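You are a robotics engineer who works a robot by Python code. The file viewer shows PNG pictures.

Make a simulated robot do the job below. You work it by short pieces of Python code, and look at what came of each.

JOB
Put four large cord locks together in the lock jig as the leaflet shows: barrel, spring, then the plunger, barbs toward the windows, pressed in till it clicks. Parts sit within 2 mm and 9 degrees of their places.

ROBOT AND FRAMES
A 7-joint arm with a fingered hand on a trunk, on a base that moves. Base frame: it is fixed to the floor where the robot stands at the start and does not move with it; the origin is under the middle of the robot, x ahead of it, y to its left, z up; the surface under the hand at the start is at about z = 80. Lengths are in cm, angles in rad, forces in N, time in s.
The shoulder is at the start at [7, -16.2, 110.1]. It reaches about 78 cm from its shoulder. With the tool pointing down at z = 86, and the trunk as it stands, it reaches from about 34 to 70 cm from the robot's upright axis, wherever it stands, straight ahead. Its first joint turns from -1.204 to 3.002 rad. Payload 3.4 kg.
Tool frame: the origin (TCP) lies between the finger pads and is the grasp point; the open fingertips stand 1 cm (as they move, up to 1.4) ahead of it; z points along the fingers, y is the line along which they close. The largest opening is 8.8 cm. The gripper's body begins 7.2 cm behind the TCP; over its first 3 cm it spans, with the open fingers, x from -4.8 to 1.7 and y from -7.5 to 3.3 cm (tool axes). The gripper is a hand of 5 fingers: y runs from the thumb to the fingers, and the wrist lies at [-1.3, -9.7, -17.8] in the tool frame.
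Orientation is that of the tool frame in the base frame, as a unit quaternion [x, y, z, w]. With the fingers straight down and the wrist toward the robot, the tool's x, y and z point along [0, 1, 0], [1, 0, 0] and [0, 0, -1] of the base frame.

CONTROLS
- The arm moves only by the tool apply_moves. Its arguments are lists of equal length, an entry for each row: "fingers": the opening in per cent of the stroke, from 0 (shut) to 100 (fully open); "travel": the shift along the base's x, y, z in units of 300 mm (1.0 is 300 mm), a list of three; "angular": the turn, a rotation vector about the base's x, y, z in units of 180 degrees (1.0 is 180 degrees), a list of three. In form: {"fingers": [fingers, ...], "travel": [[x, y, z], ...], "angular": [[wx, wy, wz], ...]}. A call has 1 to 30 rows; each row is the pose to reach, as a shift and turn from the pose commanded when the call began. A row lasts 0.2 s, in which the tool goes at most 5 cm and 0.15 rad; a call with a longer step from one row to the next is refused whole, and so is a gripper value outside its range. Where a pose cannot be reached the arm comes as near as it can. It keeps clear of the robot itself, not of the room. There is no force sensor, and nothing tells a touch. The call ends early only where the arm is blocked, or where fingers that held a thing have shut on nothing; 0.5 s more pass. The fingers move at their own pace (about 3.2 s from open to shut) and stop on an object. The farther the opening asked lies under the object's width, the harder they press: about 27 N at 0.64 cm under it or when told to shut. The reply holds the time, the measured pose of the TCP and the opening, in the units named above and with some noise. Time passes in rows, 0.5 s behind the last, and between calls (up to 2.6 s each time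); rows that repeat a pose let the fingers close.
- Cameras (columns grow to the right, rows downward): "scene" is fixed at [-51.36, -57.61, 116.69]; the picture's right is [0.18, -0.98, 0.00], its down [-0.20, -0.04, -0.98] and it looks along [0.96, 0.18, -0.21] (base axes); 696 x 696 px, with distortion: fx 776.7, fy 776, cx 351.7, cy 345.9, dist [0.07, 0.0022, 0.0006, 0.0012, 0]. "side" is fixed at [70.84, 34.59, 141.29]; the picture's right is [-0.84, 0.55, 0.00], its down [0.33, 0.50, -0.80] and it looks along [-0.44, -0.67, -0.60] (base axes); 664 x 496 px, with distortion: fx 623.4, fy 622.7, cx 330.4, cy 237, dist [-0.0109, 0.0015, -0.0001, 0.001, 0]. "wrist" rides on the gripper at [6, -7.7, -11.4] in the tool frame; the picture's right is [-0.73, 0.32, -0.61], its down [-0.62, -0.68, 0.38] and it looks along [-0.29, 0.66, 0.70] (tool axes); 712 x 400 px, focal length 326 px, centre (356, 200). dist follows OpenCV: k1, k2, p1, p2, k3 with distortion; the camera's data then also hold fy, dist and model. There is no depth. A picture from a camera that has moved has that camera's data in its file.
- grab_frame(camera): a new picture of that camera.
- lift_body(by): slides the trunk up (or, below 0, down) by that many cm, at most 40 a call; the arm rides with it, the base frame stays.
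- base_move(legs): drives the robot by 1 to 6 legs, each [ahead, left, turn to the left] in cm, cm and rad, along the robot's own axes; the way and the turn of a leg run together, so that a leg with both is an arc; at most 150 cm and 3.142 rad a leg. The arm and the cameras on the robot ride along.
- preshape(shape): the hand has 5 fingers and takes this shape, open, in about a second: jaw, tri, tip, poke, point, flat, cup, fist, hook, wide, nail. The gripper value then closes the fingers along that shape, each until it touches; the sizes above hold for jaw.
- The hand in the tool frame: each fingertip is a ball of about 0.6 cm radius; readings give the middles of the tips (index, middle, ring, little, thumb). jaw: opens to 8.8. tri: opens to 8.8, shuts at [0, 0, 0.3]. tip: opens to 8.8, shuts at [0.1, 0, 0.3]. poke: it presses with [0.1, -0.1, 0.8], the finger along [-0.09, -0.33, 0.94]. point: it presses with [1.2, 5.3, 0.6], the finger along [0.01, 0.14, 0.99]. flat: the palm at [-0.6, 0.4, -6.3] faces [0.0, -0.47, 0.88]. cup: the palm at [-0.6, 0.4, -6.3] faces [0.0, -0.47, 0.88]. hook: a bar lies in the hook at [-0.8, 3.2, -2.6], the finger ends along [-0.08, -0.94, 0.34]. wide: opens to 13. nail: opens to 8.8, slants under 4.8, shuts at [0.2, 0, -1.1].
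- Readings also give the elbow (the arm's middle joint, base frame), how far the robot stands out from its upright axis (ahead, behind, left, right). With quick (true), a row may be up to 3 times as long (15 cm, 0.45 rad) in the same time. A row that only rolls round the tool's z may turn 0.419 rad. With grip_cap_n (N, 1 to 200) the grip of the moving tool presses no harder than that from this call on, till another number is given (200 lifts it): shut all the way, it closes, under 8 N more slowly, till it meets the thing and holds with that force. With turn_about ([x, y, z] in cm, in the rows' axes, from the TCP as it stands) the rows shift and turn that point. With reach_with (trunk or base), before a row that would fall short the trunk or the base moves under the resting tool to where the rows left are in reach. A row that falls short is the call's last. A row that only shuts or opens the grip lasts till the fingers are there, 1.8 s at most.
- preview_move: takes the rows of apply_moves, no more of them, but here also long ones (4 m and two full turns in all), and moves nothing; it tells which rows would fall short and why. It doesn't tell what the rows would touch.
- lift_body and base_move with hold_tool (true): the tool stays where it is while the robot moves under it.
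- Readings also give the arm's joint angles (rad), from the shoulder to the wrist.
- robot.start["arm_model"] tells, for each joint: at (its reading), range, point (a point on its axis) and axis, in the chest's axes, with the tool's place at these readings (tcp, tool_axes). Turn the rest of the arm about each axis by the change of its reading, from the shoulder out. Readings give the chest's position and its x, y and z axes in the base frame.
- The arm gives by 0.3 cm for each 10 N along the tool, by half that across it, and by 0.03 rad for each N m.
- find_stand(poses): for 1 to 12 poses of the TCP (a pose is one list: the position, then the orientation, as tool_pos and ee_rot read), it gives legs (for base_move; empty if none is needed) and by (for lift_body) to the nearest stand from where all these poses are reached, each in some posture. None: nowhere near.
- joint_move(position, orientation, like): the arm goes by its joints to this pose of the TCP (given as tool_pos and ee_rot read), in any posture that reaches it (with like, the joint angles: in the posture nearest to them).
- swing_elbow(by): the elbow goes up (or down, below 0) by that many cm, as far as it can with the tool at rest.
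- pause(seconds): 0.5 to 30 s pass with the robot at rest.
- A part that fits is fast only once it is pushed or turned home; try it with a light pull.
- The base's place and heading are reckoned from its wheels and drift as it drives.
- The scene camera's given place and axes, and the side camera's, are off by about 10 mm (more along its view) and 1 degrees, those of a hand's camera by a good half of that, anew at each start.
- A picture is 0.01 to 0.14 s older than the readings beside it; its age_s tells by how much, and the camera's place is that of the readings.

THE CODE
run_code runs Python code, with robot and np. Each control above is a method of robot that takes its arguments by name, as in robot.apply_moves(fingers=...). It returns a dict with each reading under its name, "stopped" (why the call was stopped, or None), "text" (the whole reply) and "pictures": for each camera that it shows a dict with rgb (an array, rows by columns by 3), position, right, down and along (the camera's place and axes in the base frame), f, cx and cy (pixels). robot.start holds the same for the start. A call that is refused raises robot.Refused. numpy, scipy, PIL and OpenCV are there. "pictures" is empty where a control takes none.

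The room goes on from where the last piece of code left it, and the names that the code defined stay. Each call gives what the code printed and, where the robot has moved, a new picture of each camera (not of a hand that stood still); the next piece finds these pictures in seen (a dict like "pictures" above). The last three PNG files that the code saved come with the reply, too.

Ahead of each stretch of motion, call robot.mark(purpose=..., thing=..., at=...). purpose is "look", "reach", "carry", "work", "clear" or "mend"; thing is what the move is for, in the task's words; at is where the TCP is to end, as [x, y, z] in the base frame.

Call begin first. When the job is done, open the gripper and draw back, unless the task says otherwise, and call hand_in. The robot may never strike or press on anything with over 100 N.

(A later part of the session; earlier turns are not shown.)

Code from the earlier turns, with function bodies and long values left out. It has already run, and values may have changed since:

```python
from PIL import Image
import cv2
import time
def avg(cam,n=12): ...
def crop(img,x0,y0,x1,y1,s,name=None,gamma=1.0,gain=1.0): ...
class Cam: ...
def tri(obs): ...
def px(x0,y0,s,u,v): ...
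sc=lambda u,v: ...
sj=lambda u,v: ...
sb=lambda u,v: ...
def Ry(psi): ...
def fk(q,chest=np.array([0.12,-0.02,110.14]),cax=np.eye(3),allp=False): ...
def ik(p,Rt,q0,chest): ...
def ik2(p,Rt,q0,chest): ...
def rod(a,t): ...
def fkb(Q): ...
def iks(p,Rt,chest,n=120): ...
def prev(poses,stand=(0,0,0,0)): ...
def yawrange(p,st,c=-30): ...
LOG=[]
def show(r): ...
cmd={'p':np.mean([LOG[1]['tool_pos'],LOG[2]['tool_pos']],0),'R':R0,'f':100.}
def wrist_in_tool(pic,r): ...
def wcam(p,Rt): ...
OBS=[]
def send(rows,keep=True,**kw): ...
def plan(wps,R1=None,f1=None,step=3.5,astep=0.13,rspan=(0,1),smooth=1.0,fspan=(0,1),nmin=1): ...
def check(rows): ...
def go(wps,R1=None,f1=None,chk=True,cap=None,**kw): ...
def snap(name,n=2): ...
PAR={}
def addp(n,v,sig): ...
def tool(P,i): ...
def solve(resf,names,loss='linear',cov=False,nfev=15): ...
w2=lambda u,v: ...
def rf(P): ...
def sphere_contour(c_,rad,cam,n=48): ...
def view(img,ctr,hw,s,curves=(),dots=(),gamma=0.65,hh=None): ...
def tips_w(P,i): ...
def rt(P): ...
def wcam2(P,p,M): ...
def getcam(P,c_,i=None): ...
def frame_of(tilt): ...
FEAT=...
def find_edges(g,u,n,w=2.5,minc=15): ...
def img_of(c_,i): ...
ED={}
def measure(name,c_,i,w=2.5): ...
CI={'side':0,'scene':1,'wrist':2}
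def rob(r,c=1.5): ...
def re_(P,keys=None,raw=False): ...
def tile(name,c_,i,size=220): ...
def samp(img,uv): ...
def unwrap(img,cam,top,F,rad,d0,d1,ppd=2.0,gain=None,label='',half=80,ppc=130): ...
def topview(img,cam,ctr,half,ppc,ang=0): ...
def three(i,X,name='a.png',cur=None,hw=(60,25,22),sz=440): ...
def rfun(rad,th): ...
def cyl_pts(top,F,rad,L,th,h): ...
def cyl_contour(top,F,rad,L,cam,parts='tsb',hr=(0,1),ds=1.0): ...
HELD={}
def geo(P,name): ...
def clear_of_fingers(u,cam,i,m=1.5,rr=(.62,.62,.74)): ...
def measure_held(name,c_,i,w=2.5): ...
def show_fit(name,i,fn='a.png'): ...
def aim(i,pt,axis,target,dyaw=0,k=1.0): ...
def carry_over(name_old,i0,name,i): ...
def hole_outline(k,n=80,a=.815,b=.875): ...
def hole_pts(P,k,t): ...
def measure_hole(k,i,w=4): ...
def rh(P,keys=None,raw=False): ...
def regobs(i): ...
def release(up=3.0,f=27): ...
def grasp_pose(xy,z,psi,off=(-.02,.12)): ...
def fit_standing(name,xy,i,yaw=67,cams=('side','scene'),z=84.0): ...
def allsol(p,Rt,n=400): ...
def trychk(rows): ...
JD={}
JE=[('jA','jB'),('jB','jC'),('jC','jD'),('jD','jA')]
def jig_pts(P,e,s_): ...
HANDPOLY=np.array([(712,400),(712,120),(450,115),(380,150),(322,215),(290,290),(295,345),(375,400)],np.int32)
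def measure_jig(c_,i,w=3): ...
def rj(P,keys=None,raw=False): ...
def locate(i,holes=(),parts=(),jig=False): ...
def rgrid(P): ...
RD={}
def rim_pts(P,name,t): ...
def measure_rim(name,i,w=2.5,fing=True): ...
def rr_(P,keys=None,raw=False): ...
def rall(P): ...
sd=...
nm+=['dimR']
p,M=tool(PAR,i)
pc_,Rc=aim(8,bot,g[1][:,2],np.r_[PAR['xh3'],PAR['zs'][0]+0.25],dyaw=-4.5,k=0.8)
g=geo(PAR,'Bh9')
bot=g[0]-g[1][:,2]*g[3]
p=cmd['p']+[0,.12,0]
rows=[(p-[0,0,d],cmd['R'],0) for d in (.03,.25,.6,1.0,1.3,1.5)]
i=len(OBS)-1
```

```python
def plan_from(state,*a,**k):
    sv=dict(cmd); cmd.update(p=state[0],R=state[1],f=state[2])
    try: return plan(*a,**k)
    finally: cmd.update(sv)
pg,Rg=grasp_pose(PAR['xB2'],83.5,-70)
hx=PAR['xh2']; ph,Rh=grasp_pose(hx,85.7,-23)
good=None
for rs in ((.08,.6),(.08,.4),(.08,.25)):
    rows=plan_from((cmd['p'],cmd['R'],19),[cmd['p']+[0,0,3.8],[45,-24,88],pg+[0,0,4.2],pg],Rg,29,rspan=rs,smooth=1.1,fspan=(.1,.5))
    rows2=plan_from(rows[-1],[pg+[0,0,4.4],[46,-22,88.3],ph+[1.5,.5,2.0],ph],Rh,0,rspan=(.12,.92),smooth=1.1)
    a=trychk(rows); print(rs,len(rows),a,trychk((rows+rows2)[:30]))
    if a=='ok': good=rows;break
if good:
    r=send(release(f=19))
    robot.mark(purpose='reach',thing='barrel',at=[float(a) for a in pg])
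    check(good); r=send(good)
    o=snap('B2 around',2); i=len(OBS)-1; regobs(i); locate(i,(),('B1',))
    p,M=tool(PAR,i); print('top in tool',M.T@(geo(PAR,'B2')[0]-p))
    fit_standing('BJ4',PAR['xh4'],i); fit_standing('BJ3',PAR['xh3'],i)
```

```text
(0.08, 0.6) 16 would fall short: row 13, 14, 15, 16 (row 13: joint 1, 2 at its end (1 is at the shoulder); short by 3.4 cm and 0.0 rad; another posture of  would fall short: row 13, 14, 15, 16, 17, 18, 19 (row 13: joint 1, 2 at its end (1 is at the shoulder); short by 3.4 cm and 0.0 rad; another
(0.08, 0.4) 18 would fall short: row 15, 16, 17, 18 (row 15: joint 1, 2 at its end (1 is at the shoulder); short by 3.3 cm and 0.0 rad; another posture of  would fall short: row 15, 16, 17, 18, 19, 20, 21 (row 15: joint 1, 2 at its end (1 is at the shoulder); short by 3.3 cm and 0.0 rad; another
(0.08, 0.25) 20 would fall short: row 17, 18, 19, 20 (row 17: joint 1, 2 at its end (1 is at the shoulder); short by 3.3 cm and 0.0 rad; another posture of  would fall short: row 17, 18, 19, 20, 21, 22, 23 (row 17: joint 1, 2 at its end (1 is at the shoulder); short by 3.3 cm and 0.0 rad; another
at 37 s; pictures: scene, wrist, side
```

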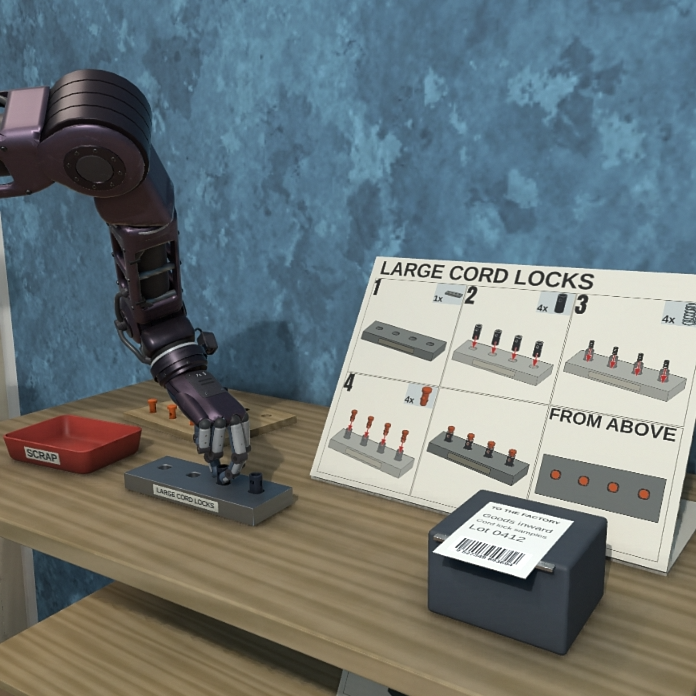

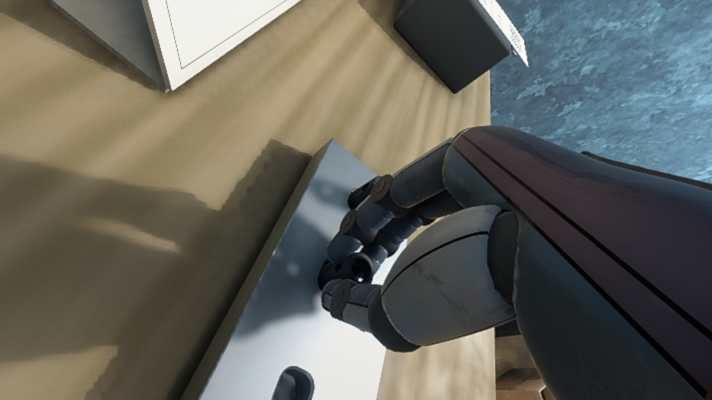

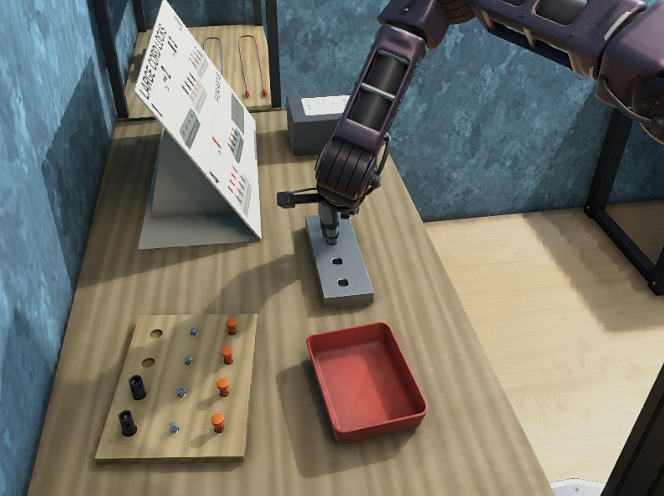

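```python
pg1,Rg1=grasp_pose(PAR['xB1'],83.5,-6)
for rs in ((.08,.85),(.08,.5),(.08,.3)):
    rows=plan_from((cmd['p'],cmd['R'],19),[cmd['p']+[0,0,3.8],[45,-22,88],pg1+[0,0,4.2],pg1],Rg1,29,rspan=rs,smooth=1.1,fspan=(.1,.5))
    print(rs,len(rows),trychk(rows))
for p,psi in (([33,-28,87.5],-75),([38,-26,87.5],-70)):
    Q,E=allsol(np.array(p),Ry(psi),800); m=(Q[:,5]>0)&(Q[:,4]<0)&(Q[:,1]>1.2); Q=Q[m];E=E[m]; o_=np.argsort(Q[:,0]); print(p,psi)
    for j in o_[np.linspace(0,len(Q)-1,9).astype(int)]: print('  ',Q[j].round(2),E[j].round(0))
print(LOG[-1]['elbow'])
```

```text
(0.08, 0.85) 21 would fall short: row 18, 19, 20, 21 (row 18: joint 1, 2, 5 at its end (1 is at the shoulder); short by 1.1 cm and 0.017 rad; another postur
(0.08, 0.5) 26 ok
(0.08, 0.3) 29 ok
[33, -28, 87.5] -75
   [-0.78  2.48 -0.69  2.12 -2.86  0.56  0.15] [ 29. -14. 131.]
   [-0.59  2.3  -0.65  2.12 -2.62  0.66 -0.27] [ 24. -18. 131.]
   [-0.36  2.12 -0.66  2.12 -2.49  0.81 -0.6 ] [ 18. -21. 129.]
   [-0.01  1.95 -0.8   2.12 -2.43  0.98 -0.86] [ 13. -23. 125.]
   [ 0.45  1.84 -1.11  2.12 -2.42  1.12 -1.04] [  9. -24. 122.]
   [ 0.92  1.81 -1.47  2.12 -2.43  1.21 -1.16] [  8. -24. 119.]
   [ 1.28  1.81 -1.76  2.12 -2.45  1.27 -1.24] [  6. -24. 117.]
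   [ 1.67  1.85 -2.06  2.12 -2.47  1.35 -1.33] [  5. -24. 114.]
   [ 1.94  1.9  -2.25  2.12 -2.5   1.41 -1.43] [  4. -23. 112.]
[38, -26, 87.5] -70
   [-1.15  1.43  0.8   2.06 -2.46  1.37 -1.36] [ 10. -24. 113.]
   [-0.98  1.4   0.66  2.06 -2.47  1.4  -1.4 ] [  9. -24. 112.]
   [-0.65  2.3  -0.45  2.06 -2.47  0.69 -0.46] [ 25. -17. 130.]
   [-0.09  1.8  -0.54  2.06 -2.38  1.12 -1.06] [ 14. -24. 121.]
   [ 0.57  1.68 -1.06  2.06 -2.41  1.24 -1.2 ] [ 12. -24. 118.]
   [ 0.86  1.67 -1.32  2.06 -2.42  1.27 -1.23] [ 11. -25. 117.]
   [ 1.38  1.67 -1.81  2.06 -2.43  1.31 -1.28] [ 10. -25. 115.]
   [ 1.73  1.69 -2.12  2.06 -2.44  1.34 -1.32] [ 10. -24. 114.]
   [ 2.21  1.76 -2.52  2.06 -2.48  1.41 -1.41] [  9. -24. 112.]
[15.85, -23.85, 120.26]
at 37 s; pictures: scene, wrist, side
```

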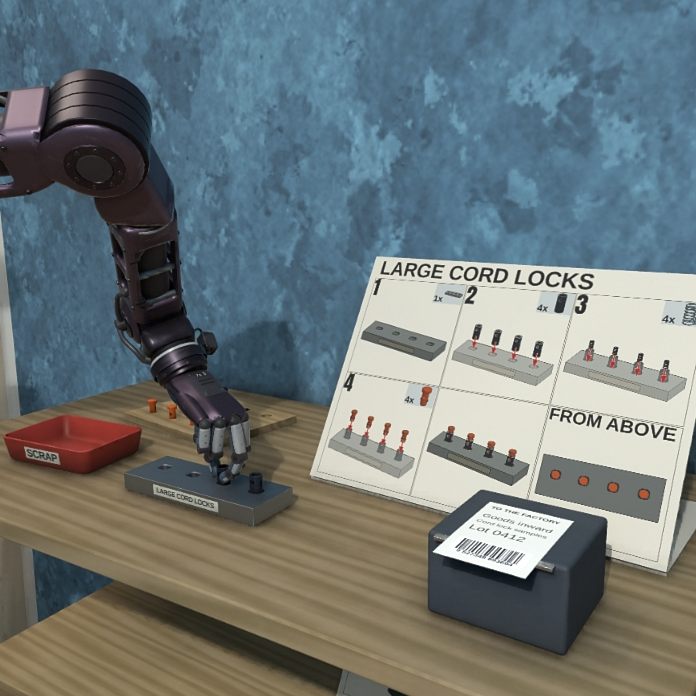

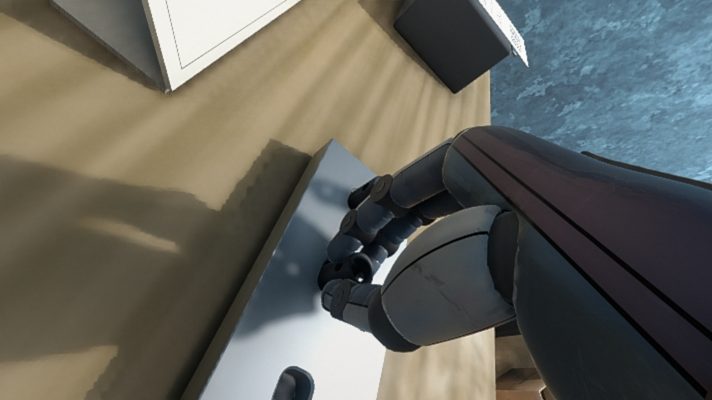

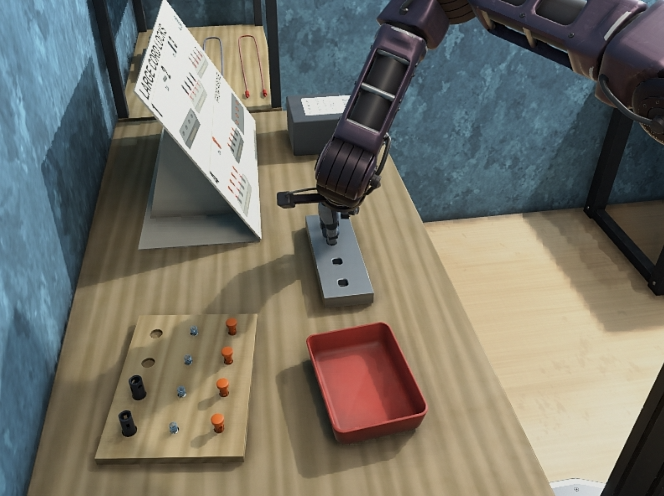

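```python
_send=send
def send(rows,**kw):
    r=_send(rows,**kw)
    if np.linalg.norm(np.array(r['tool_pos'])-cmd['p'])>1.5 or 'short' in r['text']: print(r['text']); raise RuntimeError('short')
    return r
pg,Rg=pg1,Rg1
rows=plan_from((cmd['p'],cmd['R'],19),[cmd['p']+[0,0,3.8],[45,-22,88],pg+[0,0,4.2],pg],Rg,29,rspan=(.08,.45),smooth=1.1,fspan=(.1,.5),astep=.14)
check(rows)
r=send(release(f=19))
robot.mark(purpose='reach',thing='barrel',at=[float(a) for a in pg])
check(rows); r=send(rows)
o=snap('B1 around',2); i=len(OBS)-1; regobs(i); locate(i,(),('B1',))
p,M=tool(PAR,i); print('top in tool',M.T@(geo(PAR,'B1')[0]-p))
fit_standing('BJ4',PAR['xh4'],i); fit_standing('BJ3',PAR['xh3'],i)
```

```text
t 38.7 stop None cmd [ 29.343 -29.431  83.329] err [0.027 0.071 0.021] rot [ 0.002 -0.001 -0.003] gap 1.68 tips [[0.68, 1.43, 0.34], [-0.86, 1.47, 0.31], [0.01, -1.52, 0.19]] q [-0.43  1.8  -0.36  1.91 -2.04  1.32 -0.5 ]
t 47.5 stop None cmd [ 66.409 -13.628  83.48 ] err [0.171 0.088 0.09 ] rot [ 0.001  0.001 -0.003] gap 2.51 tips [[0.67, 1.87, 0.23], [-0.84, 1.85, 0.3], [0.03, -1.92, 0.16]] q [ 1.3   0.88 -1.63  1.07 -1.89  0.65 -2.66]
11 B1 around tcp from cam - cmd [0.137 0.064 0.204] [-0. -0. -0.]
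located 11 fit-cmd [0.049 0.041 0.122] [ 0.001  0.    -0.001] res [0.17]
top in tool [-0.145  0.084 -0.244]
BJ4 [ 27.531 -34.     84.08    0.008   0.001] [0.029 0.02  0.018 0.024 0.018]
BJ3 [ 29.42  -29.579  84.083   0.007  -0.016] [0.029 0.021 0.018 0.024 0.019]
at 48 s; pictures: scene, wrist, side
```

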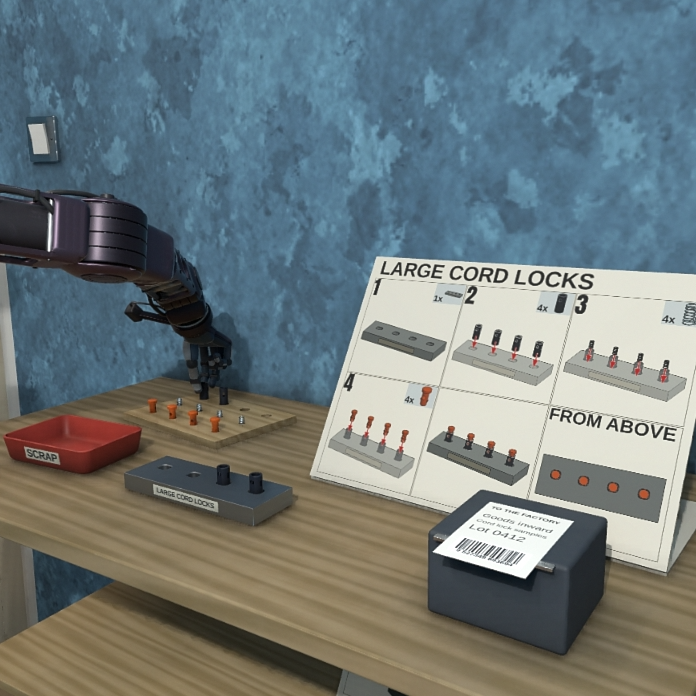

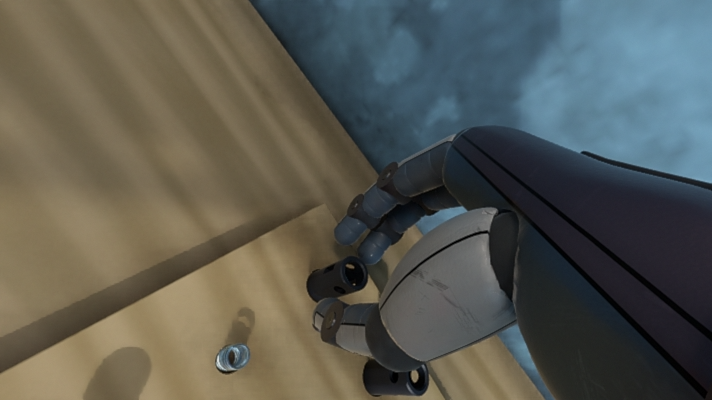

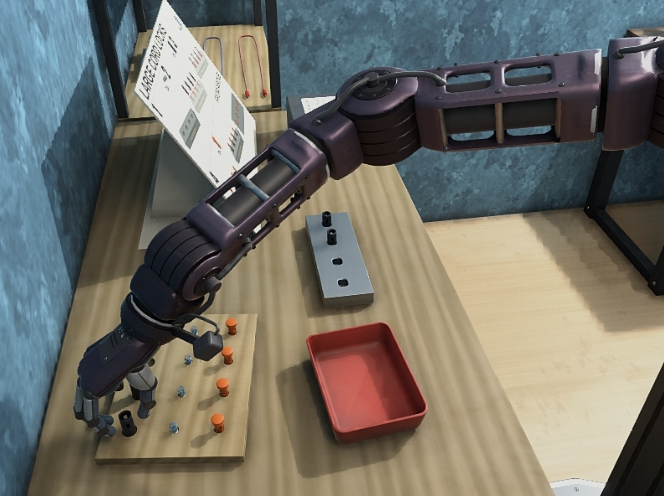

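```python
pgr=cmd['p']+cmd['R'].apply([-.12,0,.12])
r=send([(pgr,cmd['R'],24),(pgr,cmd['R'],0)],grip_cap_n=10)
hx=PAR['xh2']; ph,Rh=grasp_pose(hx,85.9,-23)
robot.mark(purpose='carry',thing='barrel',at=[*map(float,hx),83.6])
rows=plan([cmd['p']+[0,0,4.8],[46,-20.5,88.5],ph+[1.2,.4,2.0],ph],Rh,0,rspan=(.1,.6),smooth=1.1); print(len(rows)); check(rows); r=send(rows)
def fit_held_barrel(i,k,yaw=67):
    name=f'Bh{i}'; p,M=tool(PAR,i); HELD[name]=yaw; addp('x'+name,np.r_[p+M@[0,.1,-.45],0,0],[.3,.3,.15,.05,.05])
    ks=[(name,c_,i) for c_ in CI]
    for it in range(3):
        for c_ in CI: measure_held(name,c_,i,w=3 if it==0 else 2)
        measure_rim(name,i,w=3 if it==0 else 2)
        sd=solve(lambda P:np.r_[re_(P,ks),rr_(P,[(name,i)])],['x'+name],nfev=6)
    g=geo(PAR,name); bot=g[0]-g[1][:,2]*g[3]
    print(PAR['x'+name],sd['x'+name],'\nbottom',bot,'minus hole',bot[:2]-PAR[f'xh{k}'],'top in tool',M.T@(g[0]-p),'bottom in tool',M.T@(bot-p))
    a=show_fit(name,i,None); b=np.hstack([unwrap(img_of(c_,i),getcam(PAR,c_,i),g[0],g[1],g[2],0,1.7,label=c_)[0] for c_ in ('wrist','side')])
    Image.fromarray(np.hstack([cv2.resize(a,(729,243),interpolation=cv2.INTER_AREA),b])).save('a.png')
    return name,g,bot
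o=snap('B1 over h2',2); i=len(OBS)-1; regobs(i); locate(i,(1,),(),True)
name,g,bot=fit_held_barrel(i,2)
```

```text
t 49.4 stop None cmd [ 66.396 -13.747  83.36 ] err [0.044 0.027 0.07 ] rot [ 0.001  0.001 -0.003] gap 0.75 tips [[0.85, 0.78, 0.32], [-0.62, 0.78, 0.29], [-0.04, -1.03, 0.08]] q [ 1.3   0.89 -1.63  1.07 -1.89  0.65 -2.66]
15
t 53.6 stop None cmd [ 31.141 -25.092  85.88 ] err [-0.041 -0.008  0.24 ] rot [ 0.003 -0.001 -0.   ] gap 0.72 tips [[0.85, 0.78, 0.32], [-0.62, 0.78, 0.29], [-0.04, -1.03, 0.08]] q [ 1.24  2.02 -1.87  2.12 -2.45  0.51 -2.09]
12 B1 over h2 tcp from cam - cmd [-0.026 -0.046  0.141] [ 0.002 -0.001  0.001]
located 12 fit-cmd [-0.023 -0.124  0.072] [ 0.002 -0.001  0.001] res [0.14, 0.09, 0.23]
[ 31.125 -25.164  86.533  -0.021  -0.012] [0.014 0.016 0.015 0.005 0.005] 
bottom [ 31.19  -25.126  83.364] minus hole [-0.053  0.11 ] top in tool [ 0.051 -0.013 -0.581] bottom in tool [0.105 0.032 2.588]
at 54 s; pictures: scene, wrist, side, a.png
```

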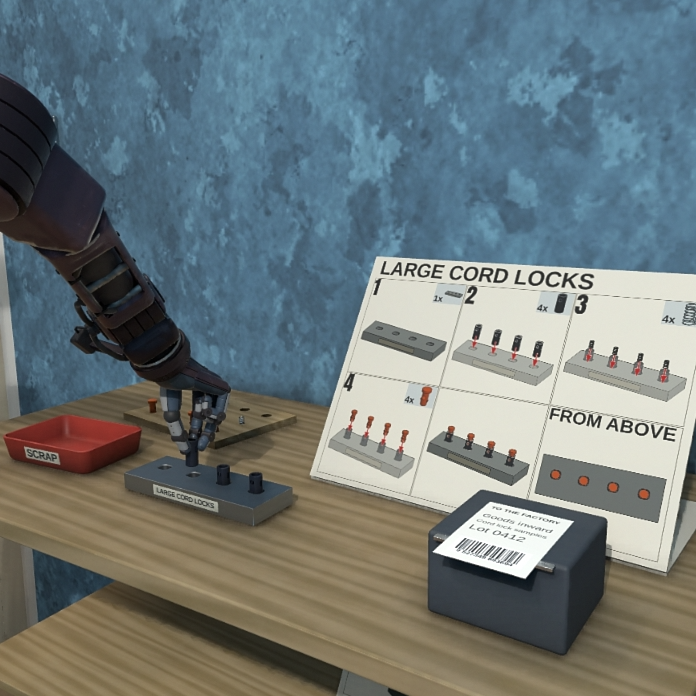

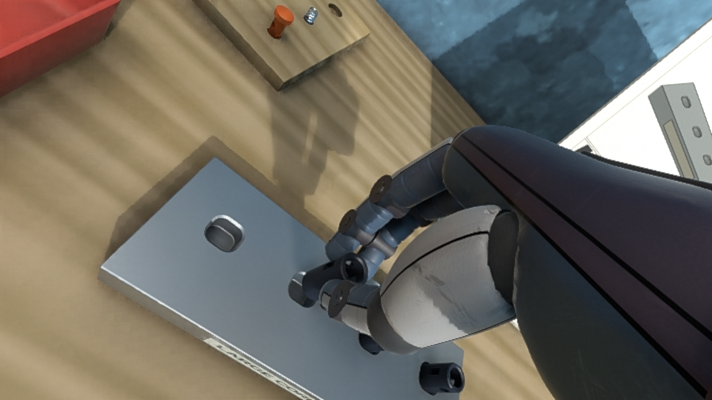

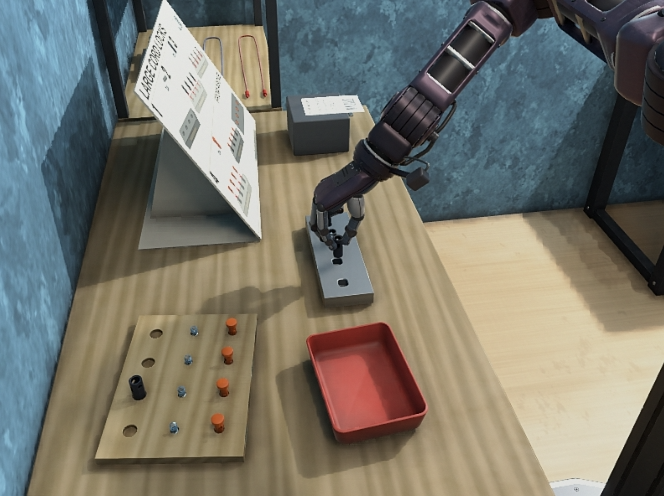

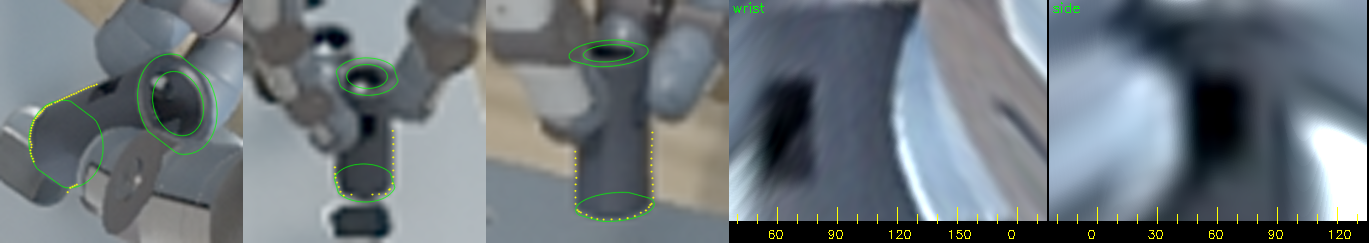

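```python
def insert_barrel(name,i0,k,dyaw,holes):
    g=geo(PAR,name); bot=g[0]-g[1][:,2]*g[3]; hx=PAR[f'xh{k}']; HELD[name]=67-dyaw
    pc_,Rc=aim(i0,bot,g[1][:,2],np.r_[hx,PAR['zs'][0]+0.27],dyaw=dyaw,k=0.8)
    go([pc_],Rc,0,step=0.6)
    snap('mouth',1); i=len(OBS)-1; regobs(i); locate(i,holes,(),True)
    carry_over(name,i0,f'Bh{i}',i); g=geo(PAR,f'Bh{i}'); bot=g[0]-g[1][:,2]*g[3]; e=bot[:2]-hx; print('mouth',bot,e)
    assert np.linalg.norm(e)<0.25
    D=bot[2]-(84.08-g[3])+0.12; p=cmd['p']-np.r_[e,0]
    rows=[(p-[0,0,d],cmd['R'],0) for d in (.06,.3,.3+(D-.3)*.3,.3+(D-.3)*.6,.3+(D-.3)*.85,D)]; check(rows); send(rows)
    snap('in',1); i=len(OBS)-1; regobs(i); locate(i,holes,(),True)
    carry_over(name,i0,f'Bh{i}',i); print(PAR[f'xBh{i}']); show_fit(f'Bh{i}',i)
insert_barrel(name,i,2,2.5,(1,))
```

```text
t 54.4 stop None cmd [ 31.239 -25.179  84.899] err [-0.059  0.009  0.201] rot [ 0.003 -0.002 -0.   ] gap 0.72 tips [[0.85, 0.78, 0.32], [-0.62, 0.78, 0.29], [-0.04, -1.03, 0.08]] q [ 1.22  2.   -1.88  2.09 -2.47  0.48 -2.11]
13 mouth tcp from cam - cmd [-0.021 -0.018  0.053] [0.002 0.    0.002]
located 13 fit-cmd [-0.045 -0.073  0.023] [ 0.002 -0.001  0.001] res [0.15, 0.13, 0.22]
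mouth [ 31.221 -25.185  82.333] [-0.022  0.052]
t 56.0 stop None cmd [ 31.261 -25.23   83.356] err [0.039 0.05  0.274] rot [ 0.003 -0.002 -0.   ] gap 0.71 tips [[0.72, 0.8, 0.37], [-0.62, 0.78, 0.29], [0.03, -1.16, 0.16]] q [ 1.26  1.96 -1.95  2.06 -2.53  0.46 -2.06]
14 in tcp from cam - cmd [ 0.077 -0.115  0.226] [ 0.002 -0.001  0.001]
located 14 fit-cmd [ 0.046 -0.121  0.177] [ 0.002 -0.001  0.   ] res [0.15, 0.22, 0.21]
[ 31.322 -25.294  84.114  -0.005  -0.003]
at 56 s; pictures: scene, wrist, side, a.png
```

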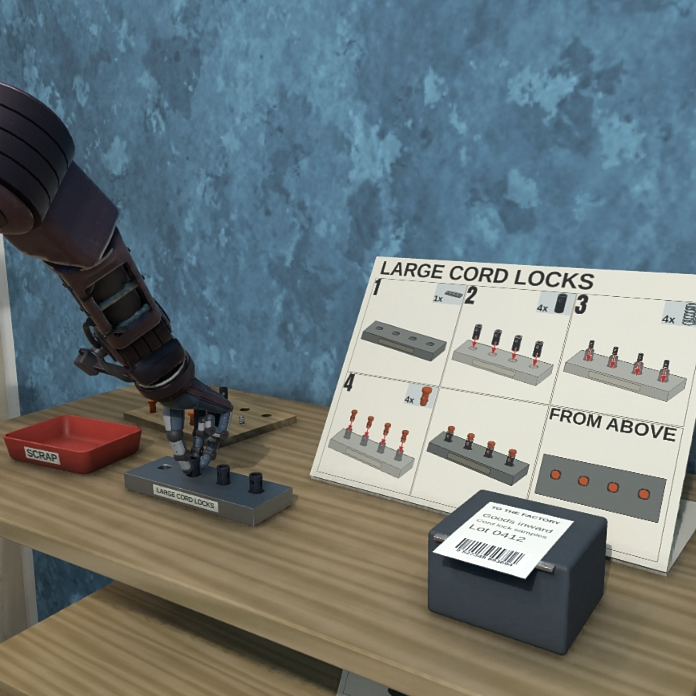

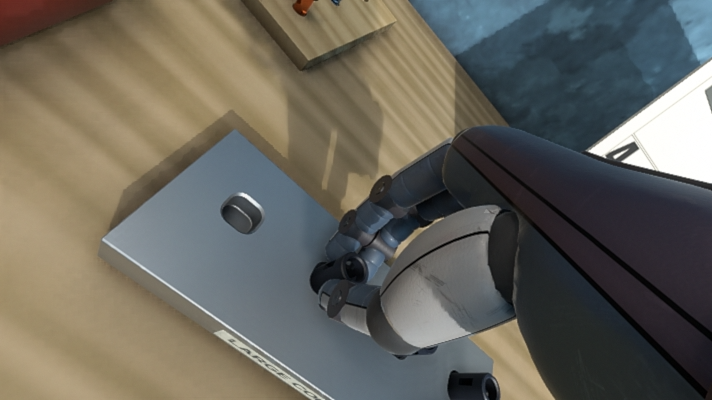

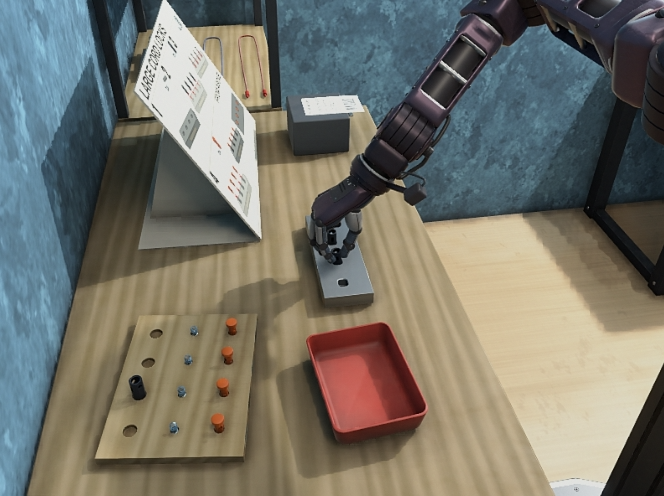

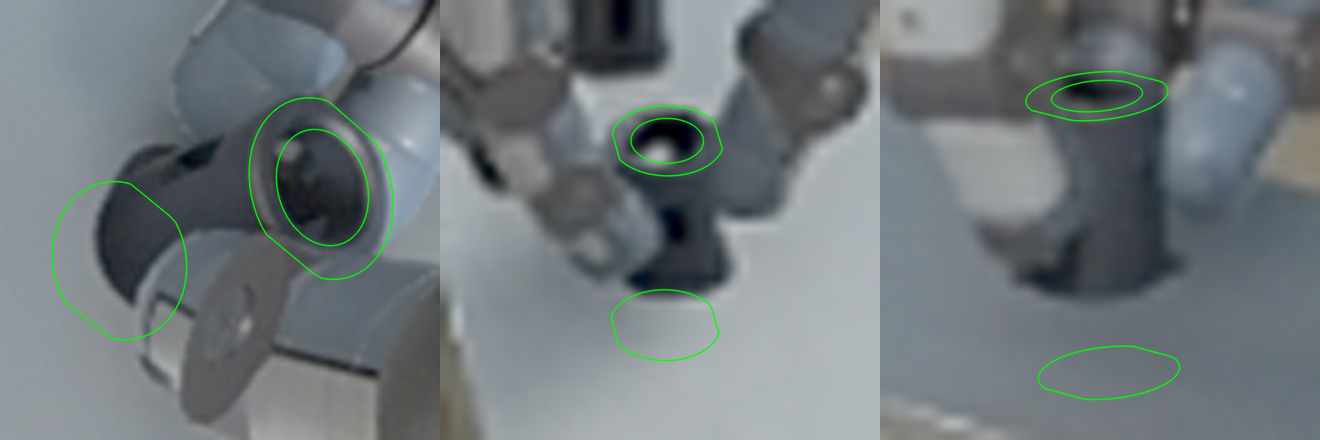

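```python
CO=np.array([0,-.06,0.06])
pg,Rg=grasp_pose(PAR['xB2'],83.5,-70)
hx=PAR['xh1']; ph,Rh=grasp_pose(hx,85.9,-23)
rows=plan_from((cmd['p'],cmd['R'],22),[cmd['p']+[0,0,3.8],[47,-21.5,88],pg+[0,0,4.2],pg],Rg,29,rspan=(.3,.85),smooth=1.1,fspan=(.1,.5))
check(rows)
r=send(release(f=22))
robot.mark(purpose='reach',thing='barrel',at=[float(a) for a in pg])
r=send(rows)
o=snap('B2 around',2); i=len(OBS)-1; regobs(i); locate(i,(),('B2',))
p,M=tool(PAR,i); e=M.T@(geo(PAR,'B2')[0]-p); print('top in tool',e)
fit_standing('BJ2',PAR['xh2'],i)
assert np.linalg.norm(e-[0,.1,-.36])<.35
pgr=cmd['p']+cmd['R'].apply(e-[-.02,.1,-.36])
rows=plan_from((pgr,cmd['R'],0),[pgr+[0,0,4.8],[47,-19.5,88.5],ph+[1.2,.1,2.0],ph],Rh,0,rspan=(.1,.7),smooth=1.1); check(rows)
r=send([(pgr,cmd['R'],24),(pgr,cmd['R'],0)],grip_cap_n=10)
robot.mark(purpose='carry',thing='barrel',at=[*map(float,hx),83.6])
r=send(rows)
o=snap('B2 over h1',2); i=len(OBS)-1; regobs(i); locate(i,(),('P3','P4'),True)
name,g,bot=fit_held_barrel(i,1)
```

```text
t 57.4 stop None cmd [ 31.261 -25.23   83.356] err [ 0.109 -0.09   0.244] rot [ 0.003 -0.002 -0.   ] gap 1.93 tips [[0.82, 1.62, 0.34], [-0.67, 1.49, 0.28], [0.07, -1.72, 0.18]] q [ 1.26  1.96 -1.96  2.06 -2.53  0.46 -2.06]
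t 61.6 stop None cmd [ 63.917 -17.816  83.44 ] err [ 0.003 -0.194  0.17 ] rot [-0.001 -0.004  0.001] gap 2.46 tips [[0.83, 1.81, 0.36], [-0.71, 1.81, 0.27], [-0.01, -1.86, 0.22]] q [ 1.38  0.74 -1.79  0.99 -2.19  1.22 -1.41]
15 B2 around tcp from cam - cmd [ 0.062 -0.064  0.271] [-0.001 -0.003 -0.001]
located 15 fit-cmd [ 0.032 -0.079  0.237] [-0.001 -0.004  0.   ] res [0.11]
top in tool [-0.043  0.092 -0.169]
BJ2 [ 31.286 -25.197  84.086   0.009  -0.008] [0.028 0.022 0.019 0.023 0.019]
t 63.2 stop None cmd [ 63.893 -17.816  83.249] err [0.037 0.006 0.241] rot [ 0.    -0.002  0.001] gap 0.82 tips [[0.71, 0.7, 0.45], [-0.8, 0.85, 0.3], [0.02, -1.09, 0.25]] q [ 1.38  0.74 -1.79  0.99 -2.19  1.22 -1.41]
t 67.2 stop None cmd [ 33.035 -20.716  85.84 ] err [0.135 0.116 0.06 ] rot [-0.001  0.004 -0.004] gap 0.72 tips [[0.72, 0.73, 0.34], [-0.8, 0.85, 0.3], [-0.03, -1.1, 0.17]] q [ 1.44  1.97 -2.    2.25 -2.56  0.73 -1.98]
16 B2 over h1 tcp from cam - cmd [-0.006 -0.084  0.018] [-0.002  0.004 -0.004]
located 16 fit-cmd [ 0.076 -0.006  0.12 ] [-0.001  0.003 -0.004] res [0.13, 0.08, 2.07]
[ 33.047 -20.855  86.453   0.008  -0.003] [0.015 0.018 0.018 0.006 0.006] 
bottom [ 33.02  -20.845  83.283] minus hole [-0.118 -0.003] top in tool [-0.148 -0.008 -0.493] bottom in tool [-0.142 -0.029  2.677]
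at 67 s; pictures: scene, wrist, side, a.png
```

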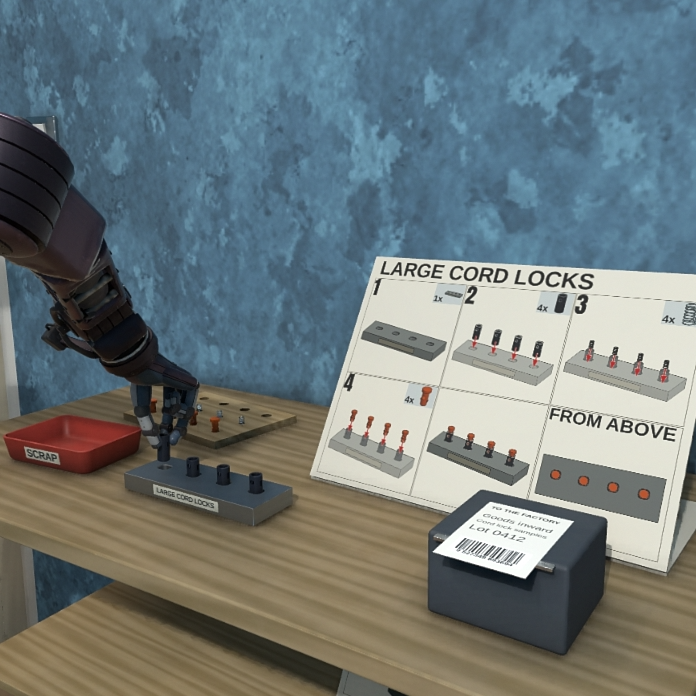

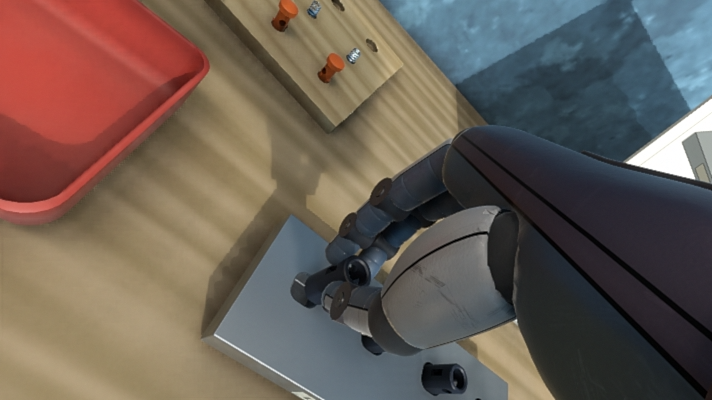

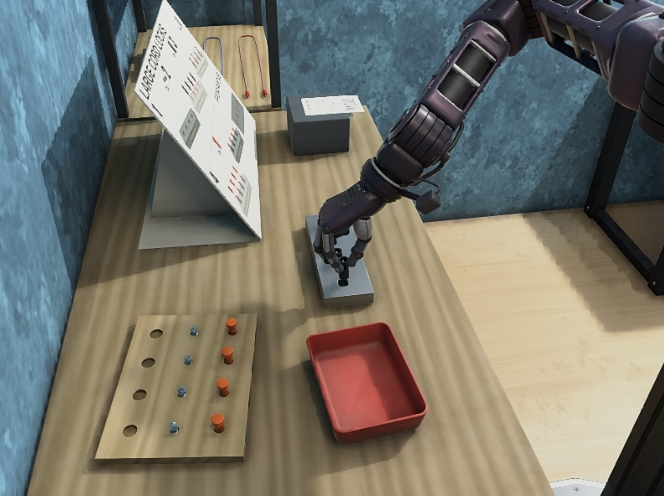

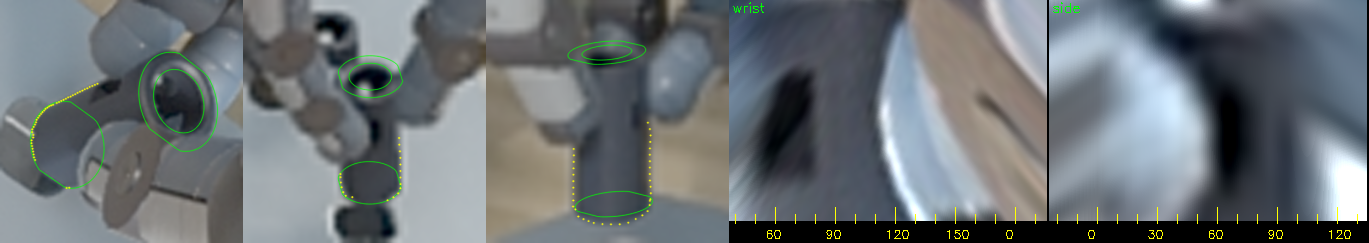

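```python
addp('jbias',[0.03],0.05)
def measure_jig(c_,i,w=3):
    cam=getcam(PAR,c_,i); ctr=np.mean([PAR['xj'+a] for a in 'ABCD'],0); im=img_of(c_,i); g=FEAT['blue'](im)
    for e in JE:
        JD.pop((e,c_,i),None)
        a,b=PAR['x'+e[0]],PAR['x'+e[1]]; out=(a+b)/2-ctr; out/=np.linalg.norm(out); near=(cam.pos[:2]-a)@out>0
        if near and c_!='wrist': continue
        s_=np.linspace(.04,.96,int(np.linalg.norm(b-a)*3)); X=jig_pts(PAR,e,s_); u=cam.proj(X); tg=cam.proj(jig_pts(PAR,e,s_+1e-3))-u
        n=np.stack([tg[:,1],-tg[:,0]],1); n/=np.linalg.norm(n,axis=1)[:,None]; k_=np.sum(n*(cam.proj(X+np.r_[out*.01,0])-u),1)*100; n*=np.sign(k_)[:,None]
        off,con=find_edges(g,u,n,w,14); ok=np.isfinite(off)&((X-cam.pos)@cam.M[2]>3)
        if c_=='wrist': ok&=np.array([cv2.pointPolygonTest(HANDPOLY,(float(p[0]),float(p[1])),False)<0 for p in u])
        q=u+n*np.nan_to_num(off)[:,None]; oc=samp(im,(q+3*n)[None])[0]; ok&=(oc[:,0]>oc[:,2]-3)
        if ok.sum()>3: JD[e,c_,i]=dict(s=s_[ok],n=n[ok],q=q[ok],k=np.abs(k_[ok])*near)
def rj(P,keys=None,raw=False):
    keys=keys or list(JD); cams={k:getcam(P,*k) for k in {k[1:] for k in keys}}; out=[]
    for k in keys:
        e=JD[k]; d=np.sum((cams[k[1:]].proj(jig_pts(P,k[0],e['s']))-e['q'])*e['n'],1)-e['k']*P['jbias'][0]; out.append(d if raw else rob(d/.4)*(.6 if e['k'].max()==0 else .4))
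    return out if raw else np.concatenate(out)
HANDPOLY=np.array([(712,400),(712,120),(450,115),(380,160),(325,225),(318,258),(295,275),(297,305),(325,335),(385,365),(440,352),(505,330),(540,400)],np.int32)
_measure=measure
def measure(name,c_,i,w=2.5):
    if not name.startswith('BJ'): return _measure(name,c_,i,w)
    cam=getcam(PAR,c_,i); g=geo(PAR,name); th,h,u,n=cyl_contour(*g,cam,'ts',(0.03,0.5))
    off,con=find_edges(FEAT['dark'](img_of(c_,i)),u,n,w,10); ok=np.isfinite(off)&clear_of_fingers(u,cam,i); ED[name,c_,i]=dict(th=th[ok],h=h[ok],n=n[ok],q=(u+n*off[:,None])[ok])
for k in [k for k in ED if k[0] in ('Bh16',)]: ED.pop(k)
RD.pop(('Bh16',16))
JD.clear()
nm+=['jbias','xBJ2','xBJ3','xBJ4','xBh12']+[f'o{j}' for j in (9,10,11,12,13,14,15,16)]
t0=time.time()
for it in range(2):
    for j in (4,5,6,8,9,10,12,13,14,16): measure_jig('wrist',j,4)
    measure_jig('side',None);measure_jig('scene',None)
    for v in [('BJ4','wrist',12),('BJ4','wrist',13),('BJ3','wrist',16),('P4','wrist',12),('P4','wrist',16)]+[(f'BJ{k}',c_,15) for k in (2,3,4) for c_ in ('side','scene')]: measure(*v,w=3.5 if it==0 else 2)
    for v in (('BJ4',12),('BJ3',16)): measure_rim(*v,w=3)
    sd=solve(rall,nm,nfev=4)
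print(time.time()-t0)
for n in ['wrist','foc','jbias','zs','dimB','xh1','xh2','xh3','xh4','xBJ2','xBJ3','xBJ4','o16']: print(n,PAR[n],sd[n])
i=16; locate(i,(),('P4','BJ3'),True); name,g,bot=fit_held_barrel(i,1)
cam=getcam(PAR,'wrist',i); t=np.linspace(0,2*np.pi,60)
Image.fromarray(view(img_of('wrist',i),(340,300),150,3,[cam.proj(hole_pts(PAR,k,t)) for k in (1,2,3)],np.vstack([v['q'] for k,v in JD.items() if k[2]==i]+[ED['BJ3','wrist',i]['q']]),hh=100)).save('b.png')
```

```text
15.560275793075562
wrist [-0.311  0.727  0.348 -0.008  0.003  0.   ] [0.028 0.033 0.038 0.001 0.001 0.001]
foc [ 0.001 -0.002  0.001] [0.004 0.006 0.002]
jbias [-0.02] [0.007]
zs [82.141 81.077 83.118 83.82 ] [0.034 0.046 0.035 0.038]
dimB [0.749 0.69  3.139] [0.002 0.003 0.027]
xh1 [ 33.148 -20.798] [0.023 0.023]
xh2 [ 31.235 -25.198] [0.021 0.022]
xh3 [ 29.323 -29.598] [0.022 0.023]
xh4 [ 27.41  -33.998] [0.025 0.027]
xBJ2 [ 31.258 -25.172  84.098   0.008  -0.012] [0.035 0.031 0.038 0.023 0.019]
xBJ3 [ 29.323 -29.586  84.11   -0.003  -0.027] [0.024 0.027 0.036 0.007 0.012]
xBJ4 [ 27.433 -34.007  84.104  -0.002  -0.016] [0.024 0.029 0.035 0.006 0.012]
o16 [ 0.034  0.008 -0.063  0.    -0.001  0.   ] [0.022 0.023 0.026 0.001 0.001 0.001]
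located 16 fit-cmd [ 0.069 -0.005 -0.017] [-0.001  0.003 -0.004] res [0.11, 0.16, 0.02, 0.16, 0.07]
[ 33.294 -20.744  86.259   0.053  -0.002] [0.013 0.019 0.021 0.008 0.008] 
bottom [ 33.129 -20.738  83.125] minus hole [-0.018  0.06 ] top in tool [ 0.053  0.183 -0.437] bottom in tool [-0.     0.037  2.698]
at 67 s; pictures: a.png, b.png
```

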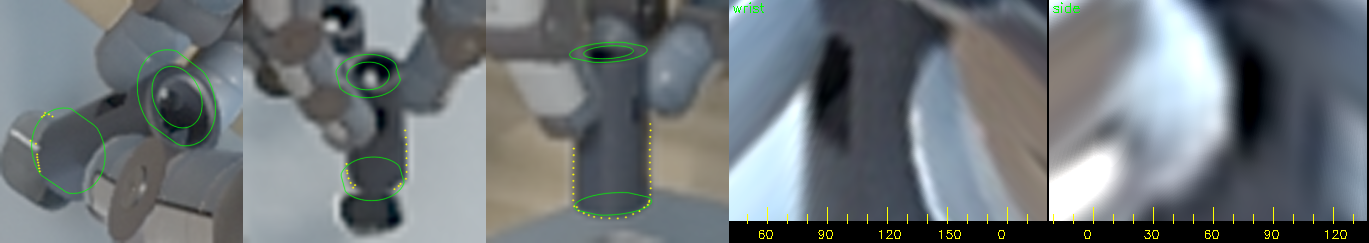

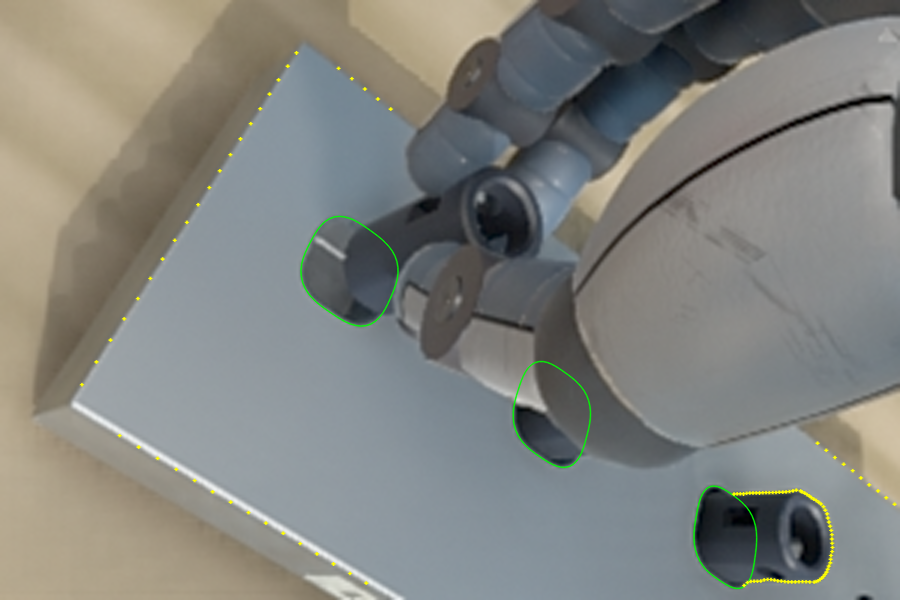

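```python
def fit_held_barrel(i,k,yaw=67,init=(0,.1,-.45)):
    name=f'Bh{i}'; p,M=tool(PAR,i); HELD[name]=yaw; addp('x'+name,np.r_[p+M@init,0,0],[.3,.3,.15,.05,.05])
    ks=[(name,c_,i) for c_ in CI]
    for it in range(3):
        for c_ in CI: measure_held(name,c_,i,w=4 if it==0 and c_=='wrist' else 2)
        measure_rim(name,i,w=4 if it==0 else 2)
        sd=solve(lambda P:np.r_[re_(P,ks),rr_(P,[(name,i)])],['x'+name],nfev=6)
    g=geo(PAR,name); bot=g[0]-g[1][:,2]*g[3]
    print(PAR['x'+name],sd['x'+name],'\nbottom',bot,'minus hole',bot[:2]-PAR[f'xh{k}'],'top in tool',M.T@(g[0]-p),'bottom in tool',M.T@(bot-p))
    a=show_fit(name,i,None); b=np.hstack([unwrap(img_of(c_,i),getcam(PAR,c_,i),g[0],g[1],g[2],0,1.7,label=c_)[0] for c_ in ('wrist','side')])
    Image.fromarray(np.hstack([cv2.resize(a,(729,243),interpolation=cv2.INTER_AREA),b])).save('a.png')
    return name,g,bot
name,g,bot=fit_held_barrel(16,1,init=(-.13,0,-.47))
```

```text
[ 33.032 -20.907  86.313   0.015  -0.036] [0.013 0.014 0.015 0.005 0.005] 
bottom [ 32.984 -20.794  83.177] minus hole [-0.164  0.004] top in tool [-0.2    0.006 -0.49 ] bottom in tool [-0.109 -0.075  2.647]
at 67 s; pictures: a.png
```

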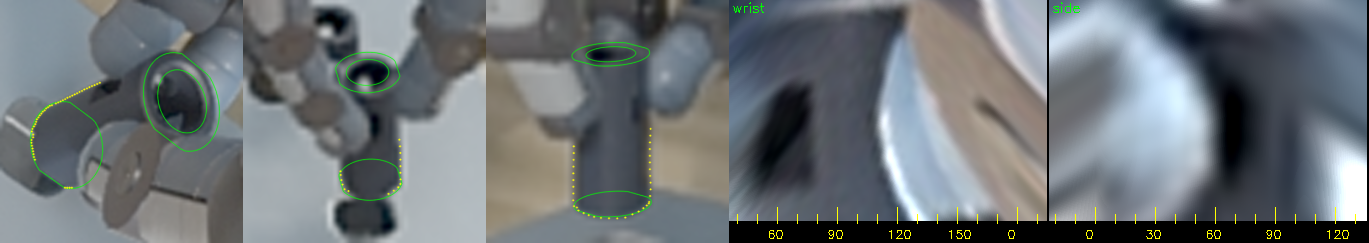

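```python
tl=np.array([.01,-.012]); PAR['xBh16']=np.r_[bot+frame_of(tl)[:,2]*g[3],tl]
for k in [k for k in ED if k[0]=='Bh16']: ED.pop(k)
RD.pop(('Bh16',16))
def insert_barrel(name,i0,k,dyaw,holes,parts=()):
    g=geo(PAR,name); bot=g[0]-g[1][:,2]*g[3]; hx=PAR[f'xh{k}']; HELD[name]=67-dyaw
    pc_,Rc=aim(i0,bot,g[1][:,2],np.r_[hx,PAR['zs'][0]+0.27],dyaw=dyaw,k=0.8)
    go([pc_],Rc,0,step=0.6)
    snap('mouth',1); i=len(OBS)-1; regobs(i); locate(i,holes,parts,True)
    carry_over(name,i0,f'Bh{i}',i); g=geo(PAR,f'Bh{i}'); bot=g[0]-g[1][:,2]*g[3]; e=bot[:2]-hx; print('mouth',bot,e)
    assert np.linalg.norm(e)<0.25
    D=bot[2]-(84.1-g[3])+0.12; p=cmd['p']-np.r_[e,0]
    rows=[(p-[0,0,d],cmd['R'],0) for d in (.06,.3,.3+(D-.3)*.3,.3+(D-.3)*.6,.3+(D-.3)*.85,D)]; check(rows); send(rows)
    snap('in',1); i=len(OBS)-1; regobs(i); locate(i,holes,parts,True)
    carry_over(name,i0,f'Bh{i}',i); print(PAR[f'xBh{i}']); show_fit(f'Bh{i}',i)
insert_barrel('Bh16',16,1,1.0,(),('BJ3','P4'))
```

```text
t 67.8 stop None cmd [ 33.176 -20.693  85.075] err [ 0.034 -0.147  0.115] rot [ 0.004  0.002 -0.003] gap 0.72 tips [[0.72, 0.73, 0.34], [-0.8, 0.85, 0.3], [-0.03, -1.1, 0.17]] q [ 1.45  1.96 -2.04  2.23 -2.61  0.7  -1.96]
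17 mouth tcp from cam - cmd [ 0.012 -0.156  0.064] [ 0.001  0.001 -0.003]
located 17 fit-cmd [ 0.085 -0.122  0.004] [ 0.003  0.001 -0.003] res [0.08, 0.12, 0.12, 0.15, 0.06]
mouth [ 33.17  -20.906  82.432] [ 0.023 -0.108]
t 69.2 stop None cmd [ 33.153 -20.586  83.484] err [ 0.157 -0.034  0.156] rot [ 0.003 -0.001 -0.003] gap 0.73 tips [[0.72, 0.73, 0.34], [-0.8, 0.85, 0.3], [-0.03, -1.1, 0.17]] q [ 1.47  1.93 -2.12  2.21 -2.69  0.68 -1.89]
18 in tcp from cam - cmd [ 0.074 -0.009  0.191] [ 0.002 -0.002 -0.002]
located 18 fit-cmd [ 0.05  -0.023  0.107] [ 0.003 -0.002 -0.003] res [0.12, 0.12, 0.11, 0.06, 0.04]
[ 33.111 -20.717  84.082  -0.003  -0.006]
at 69 s; pictures: scene, wrist, side, a.png
```

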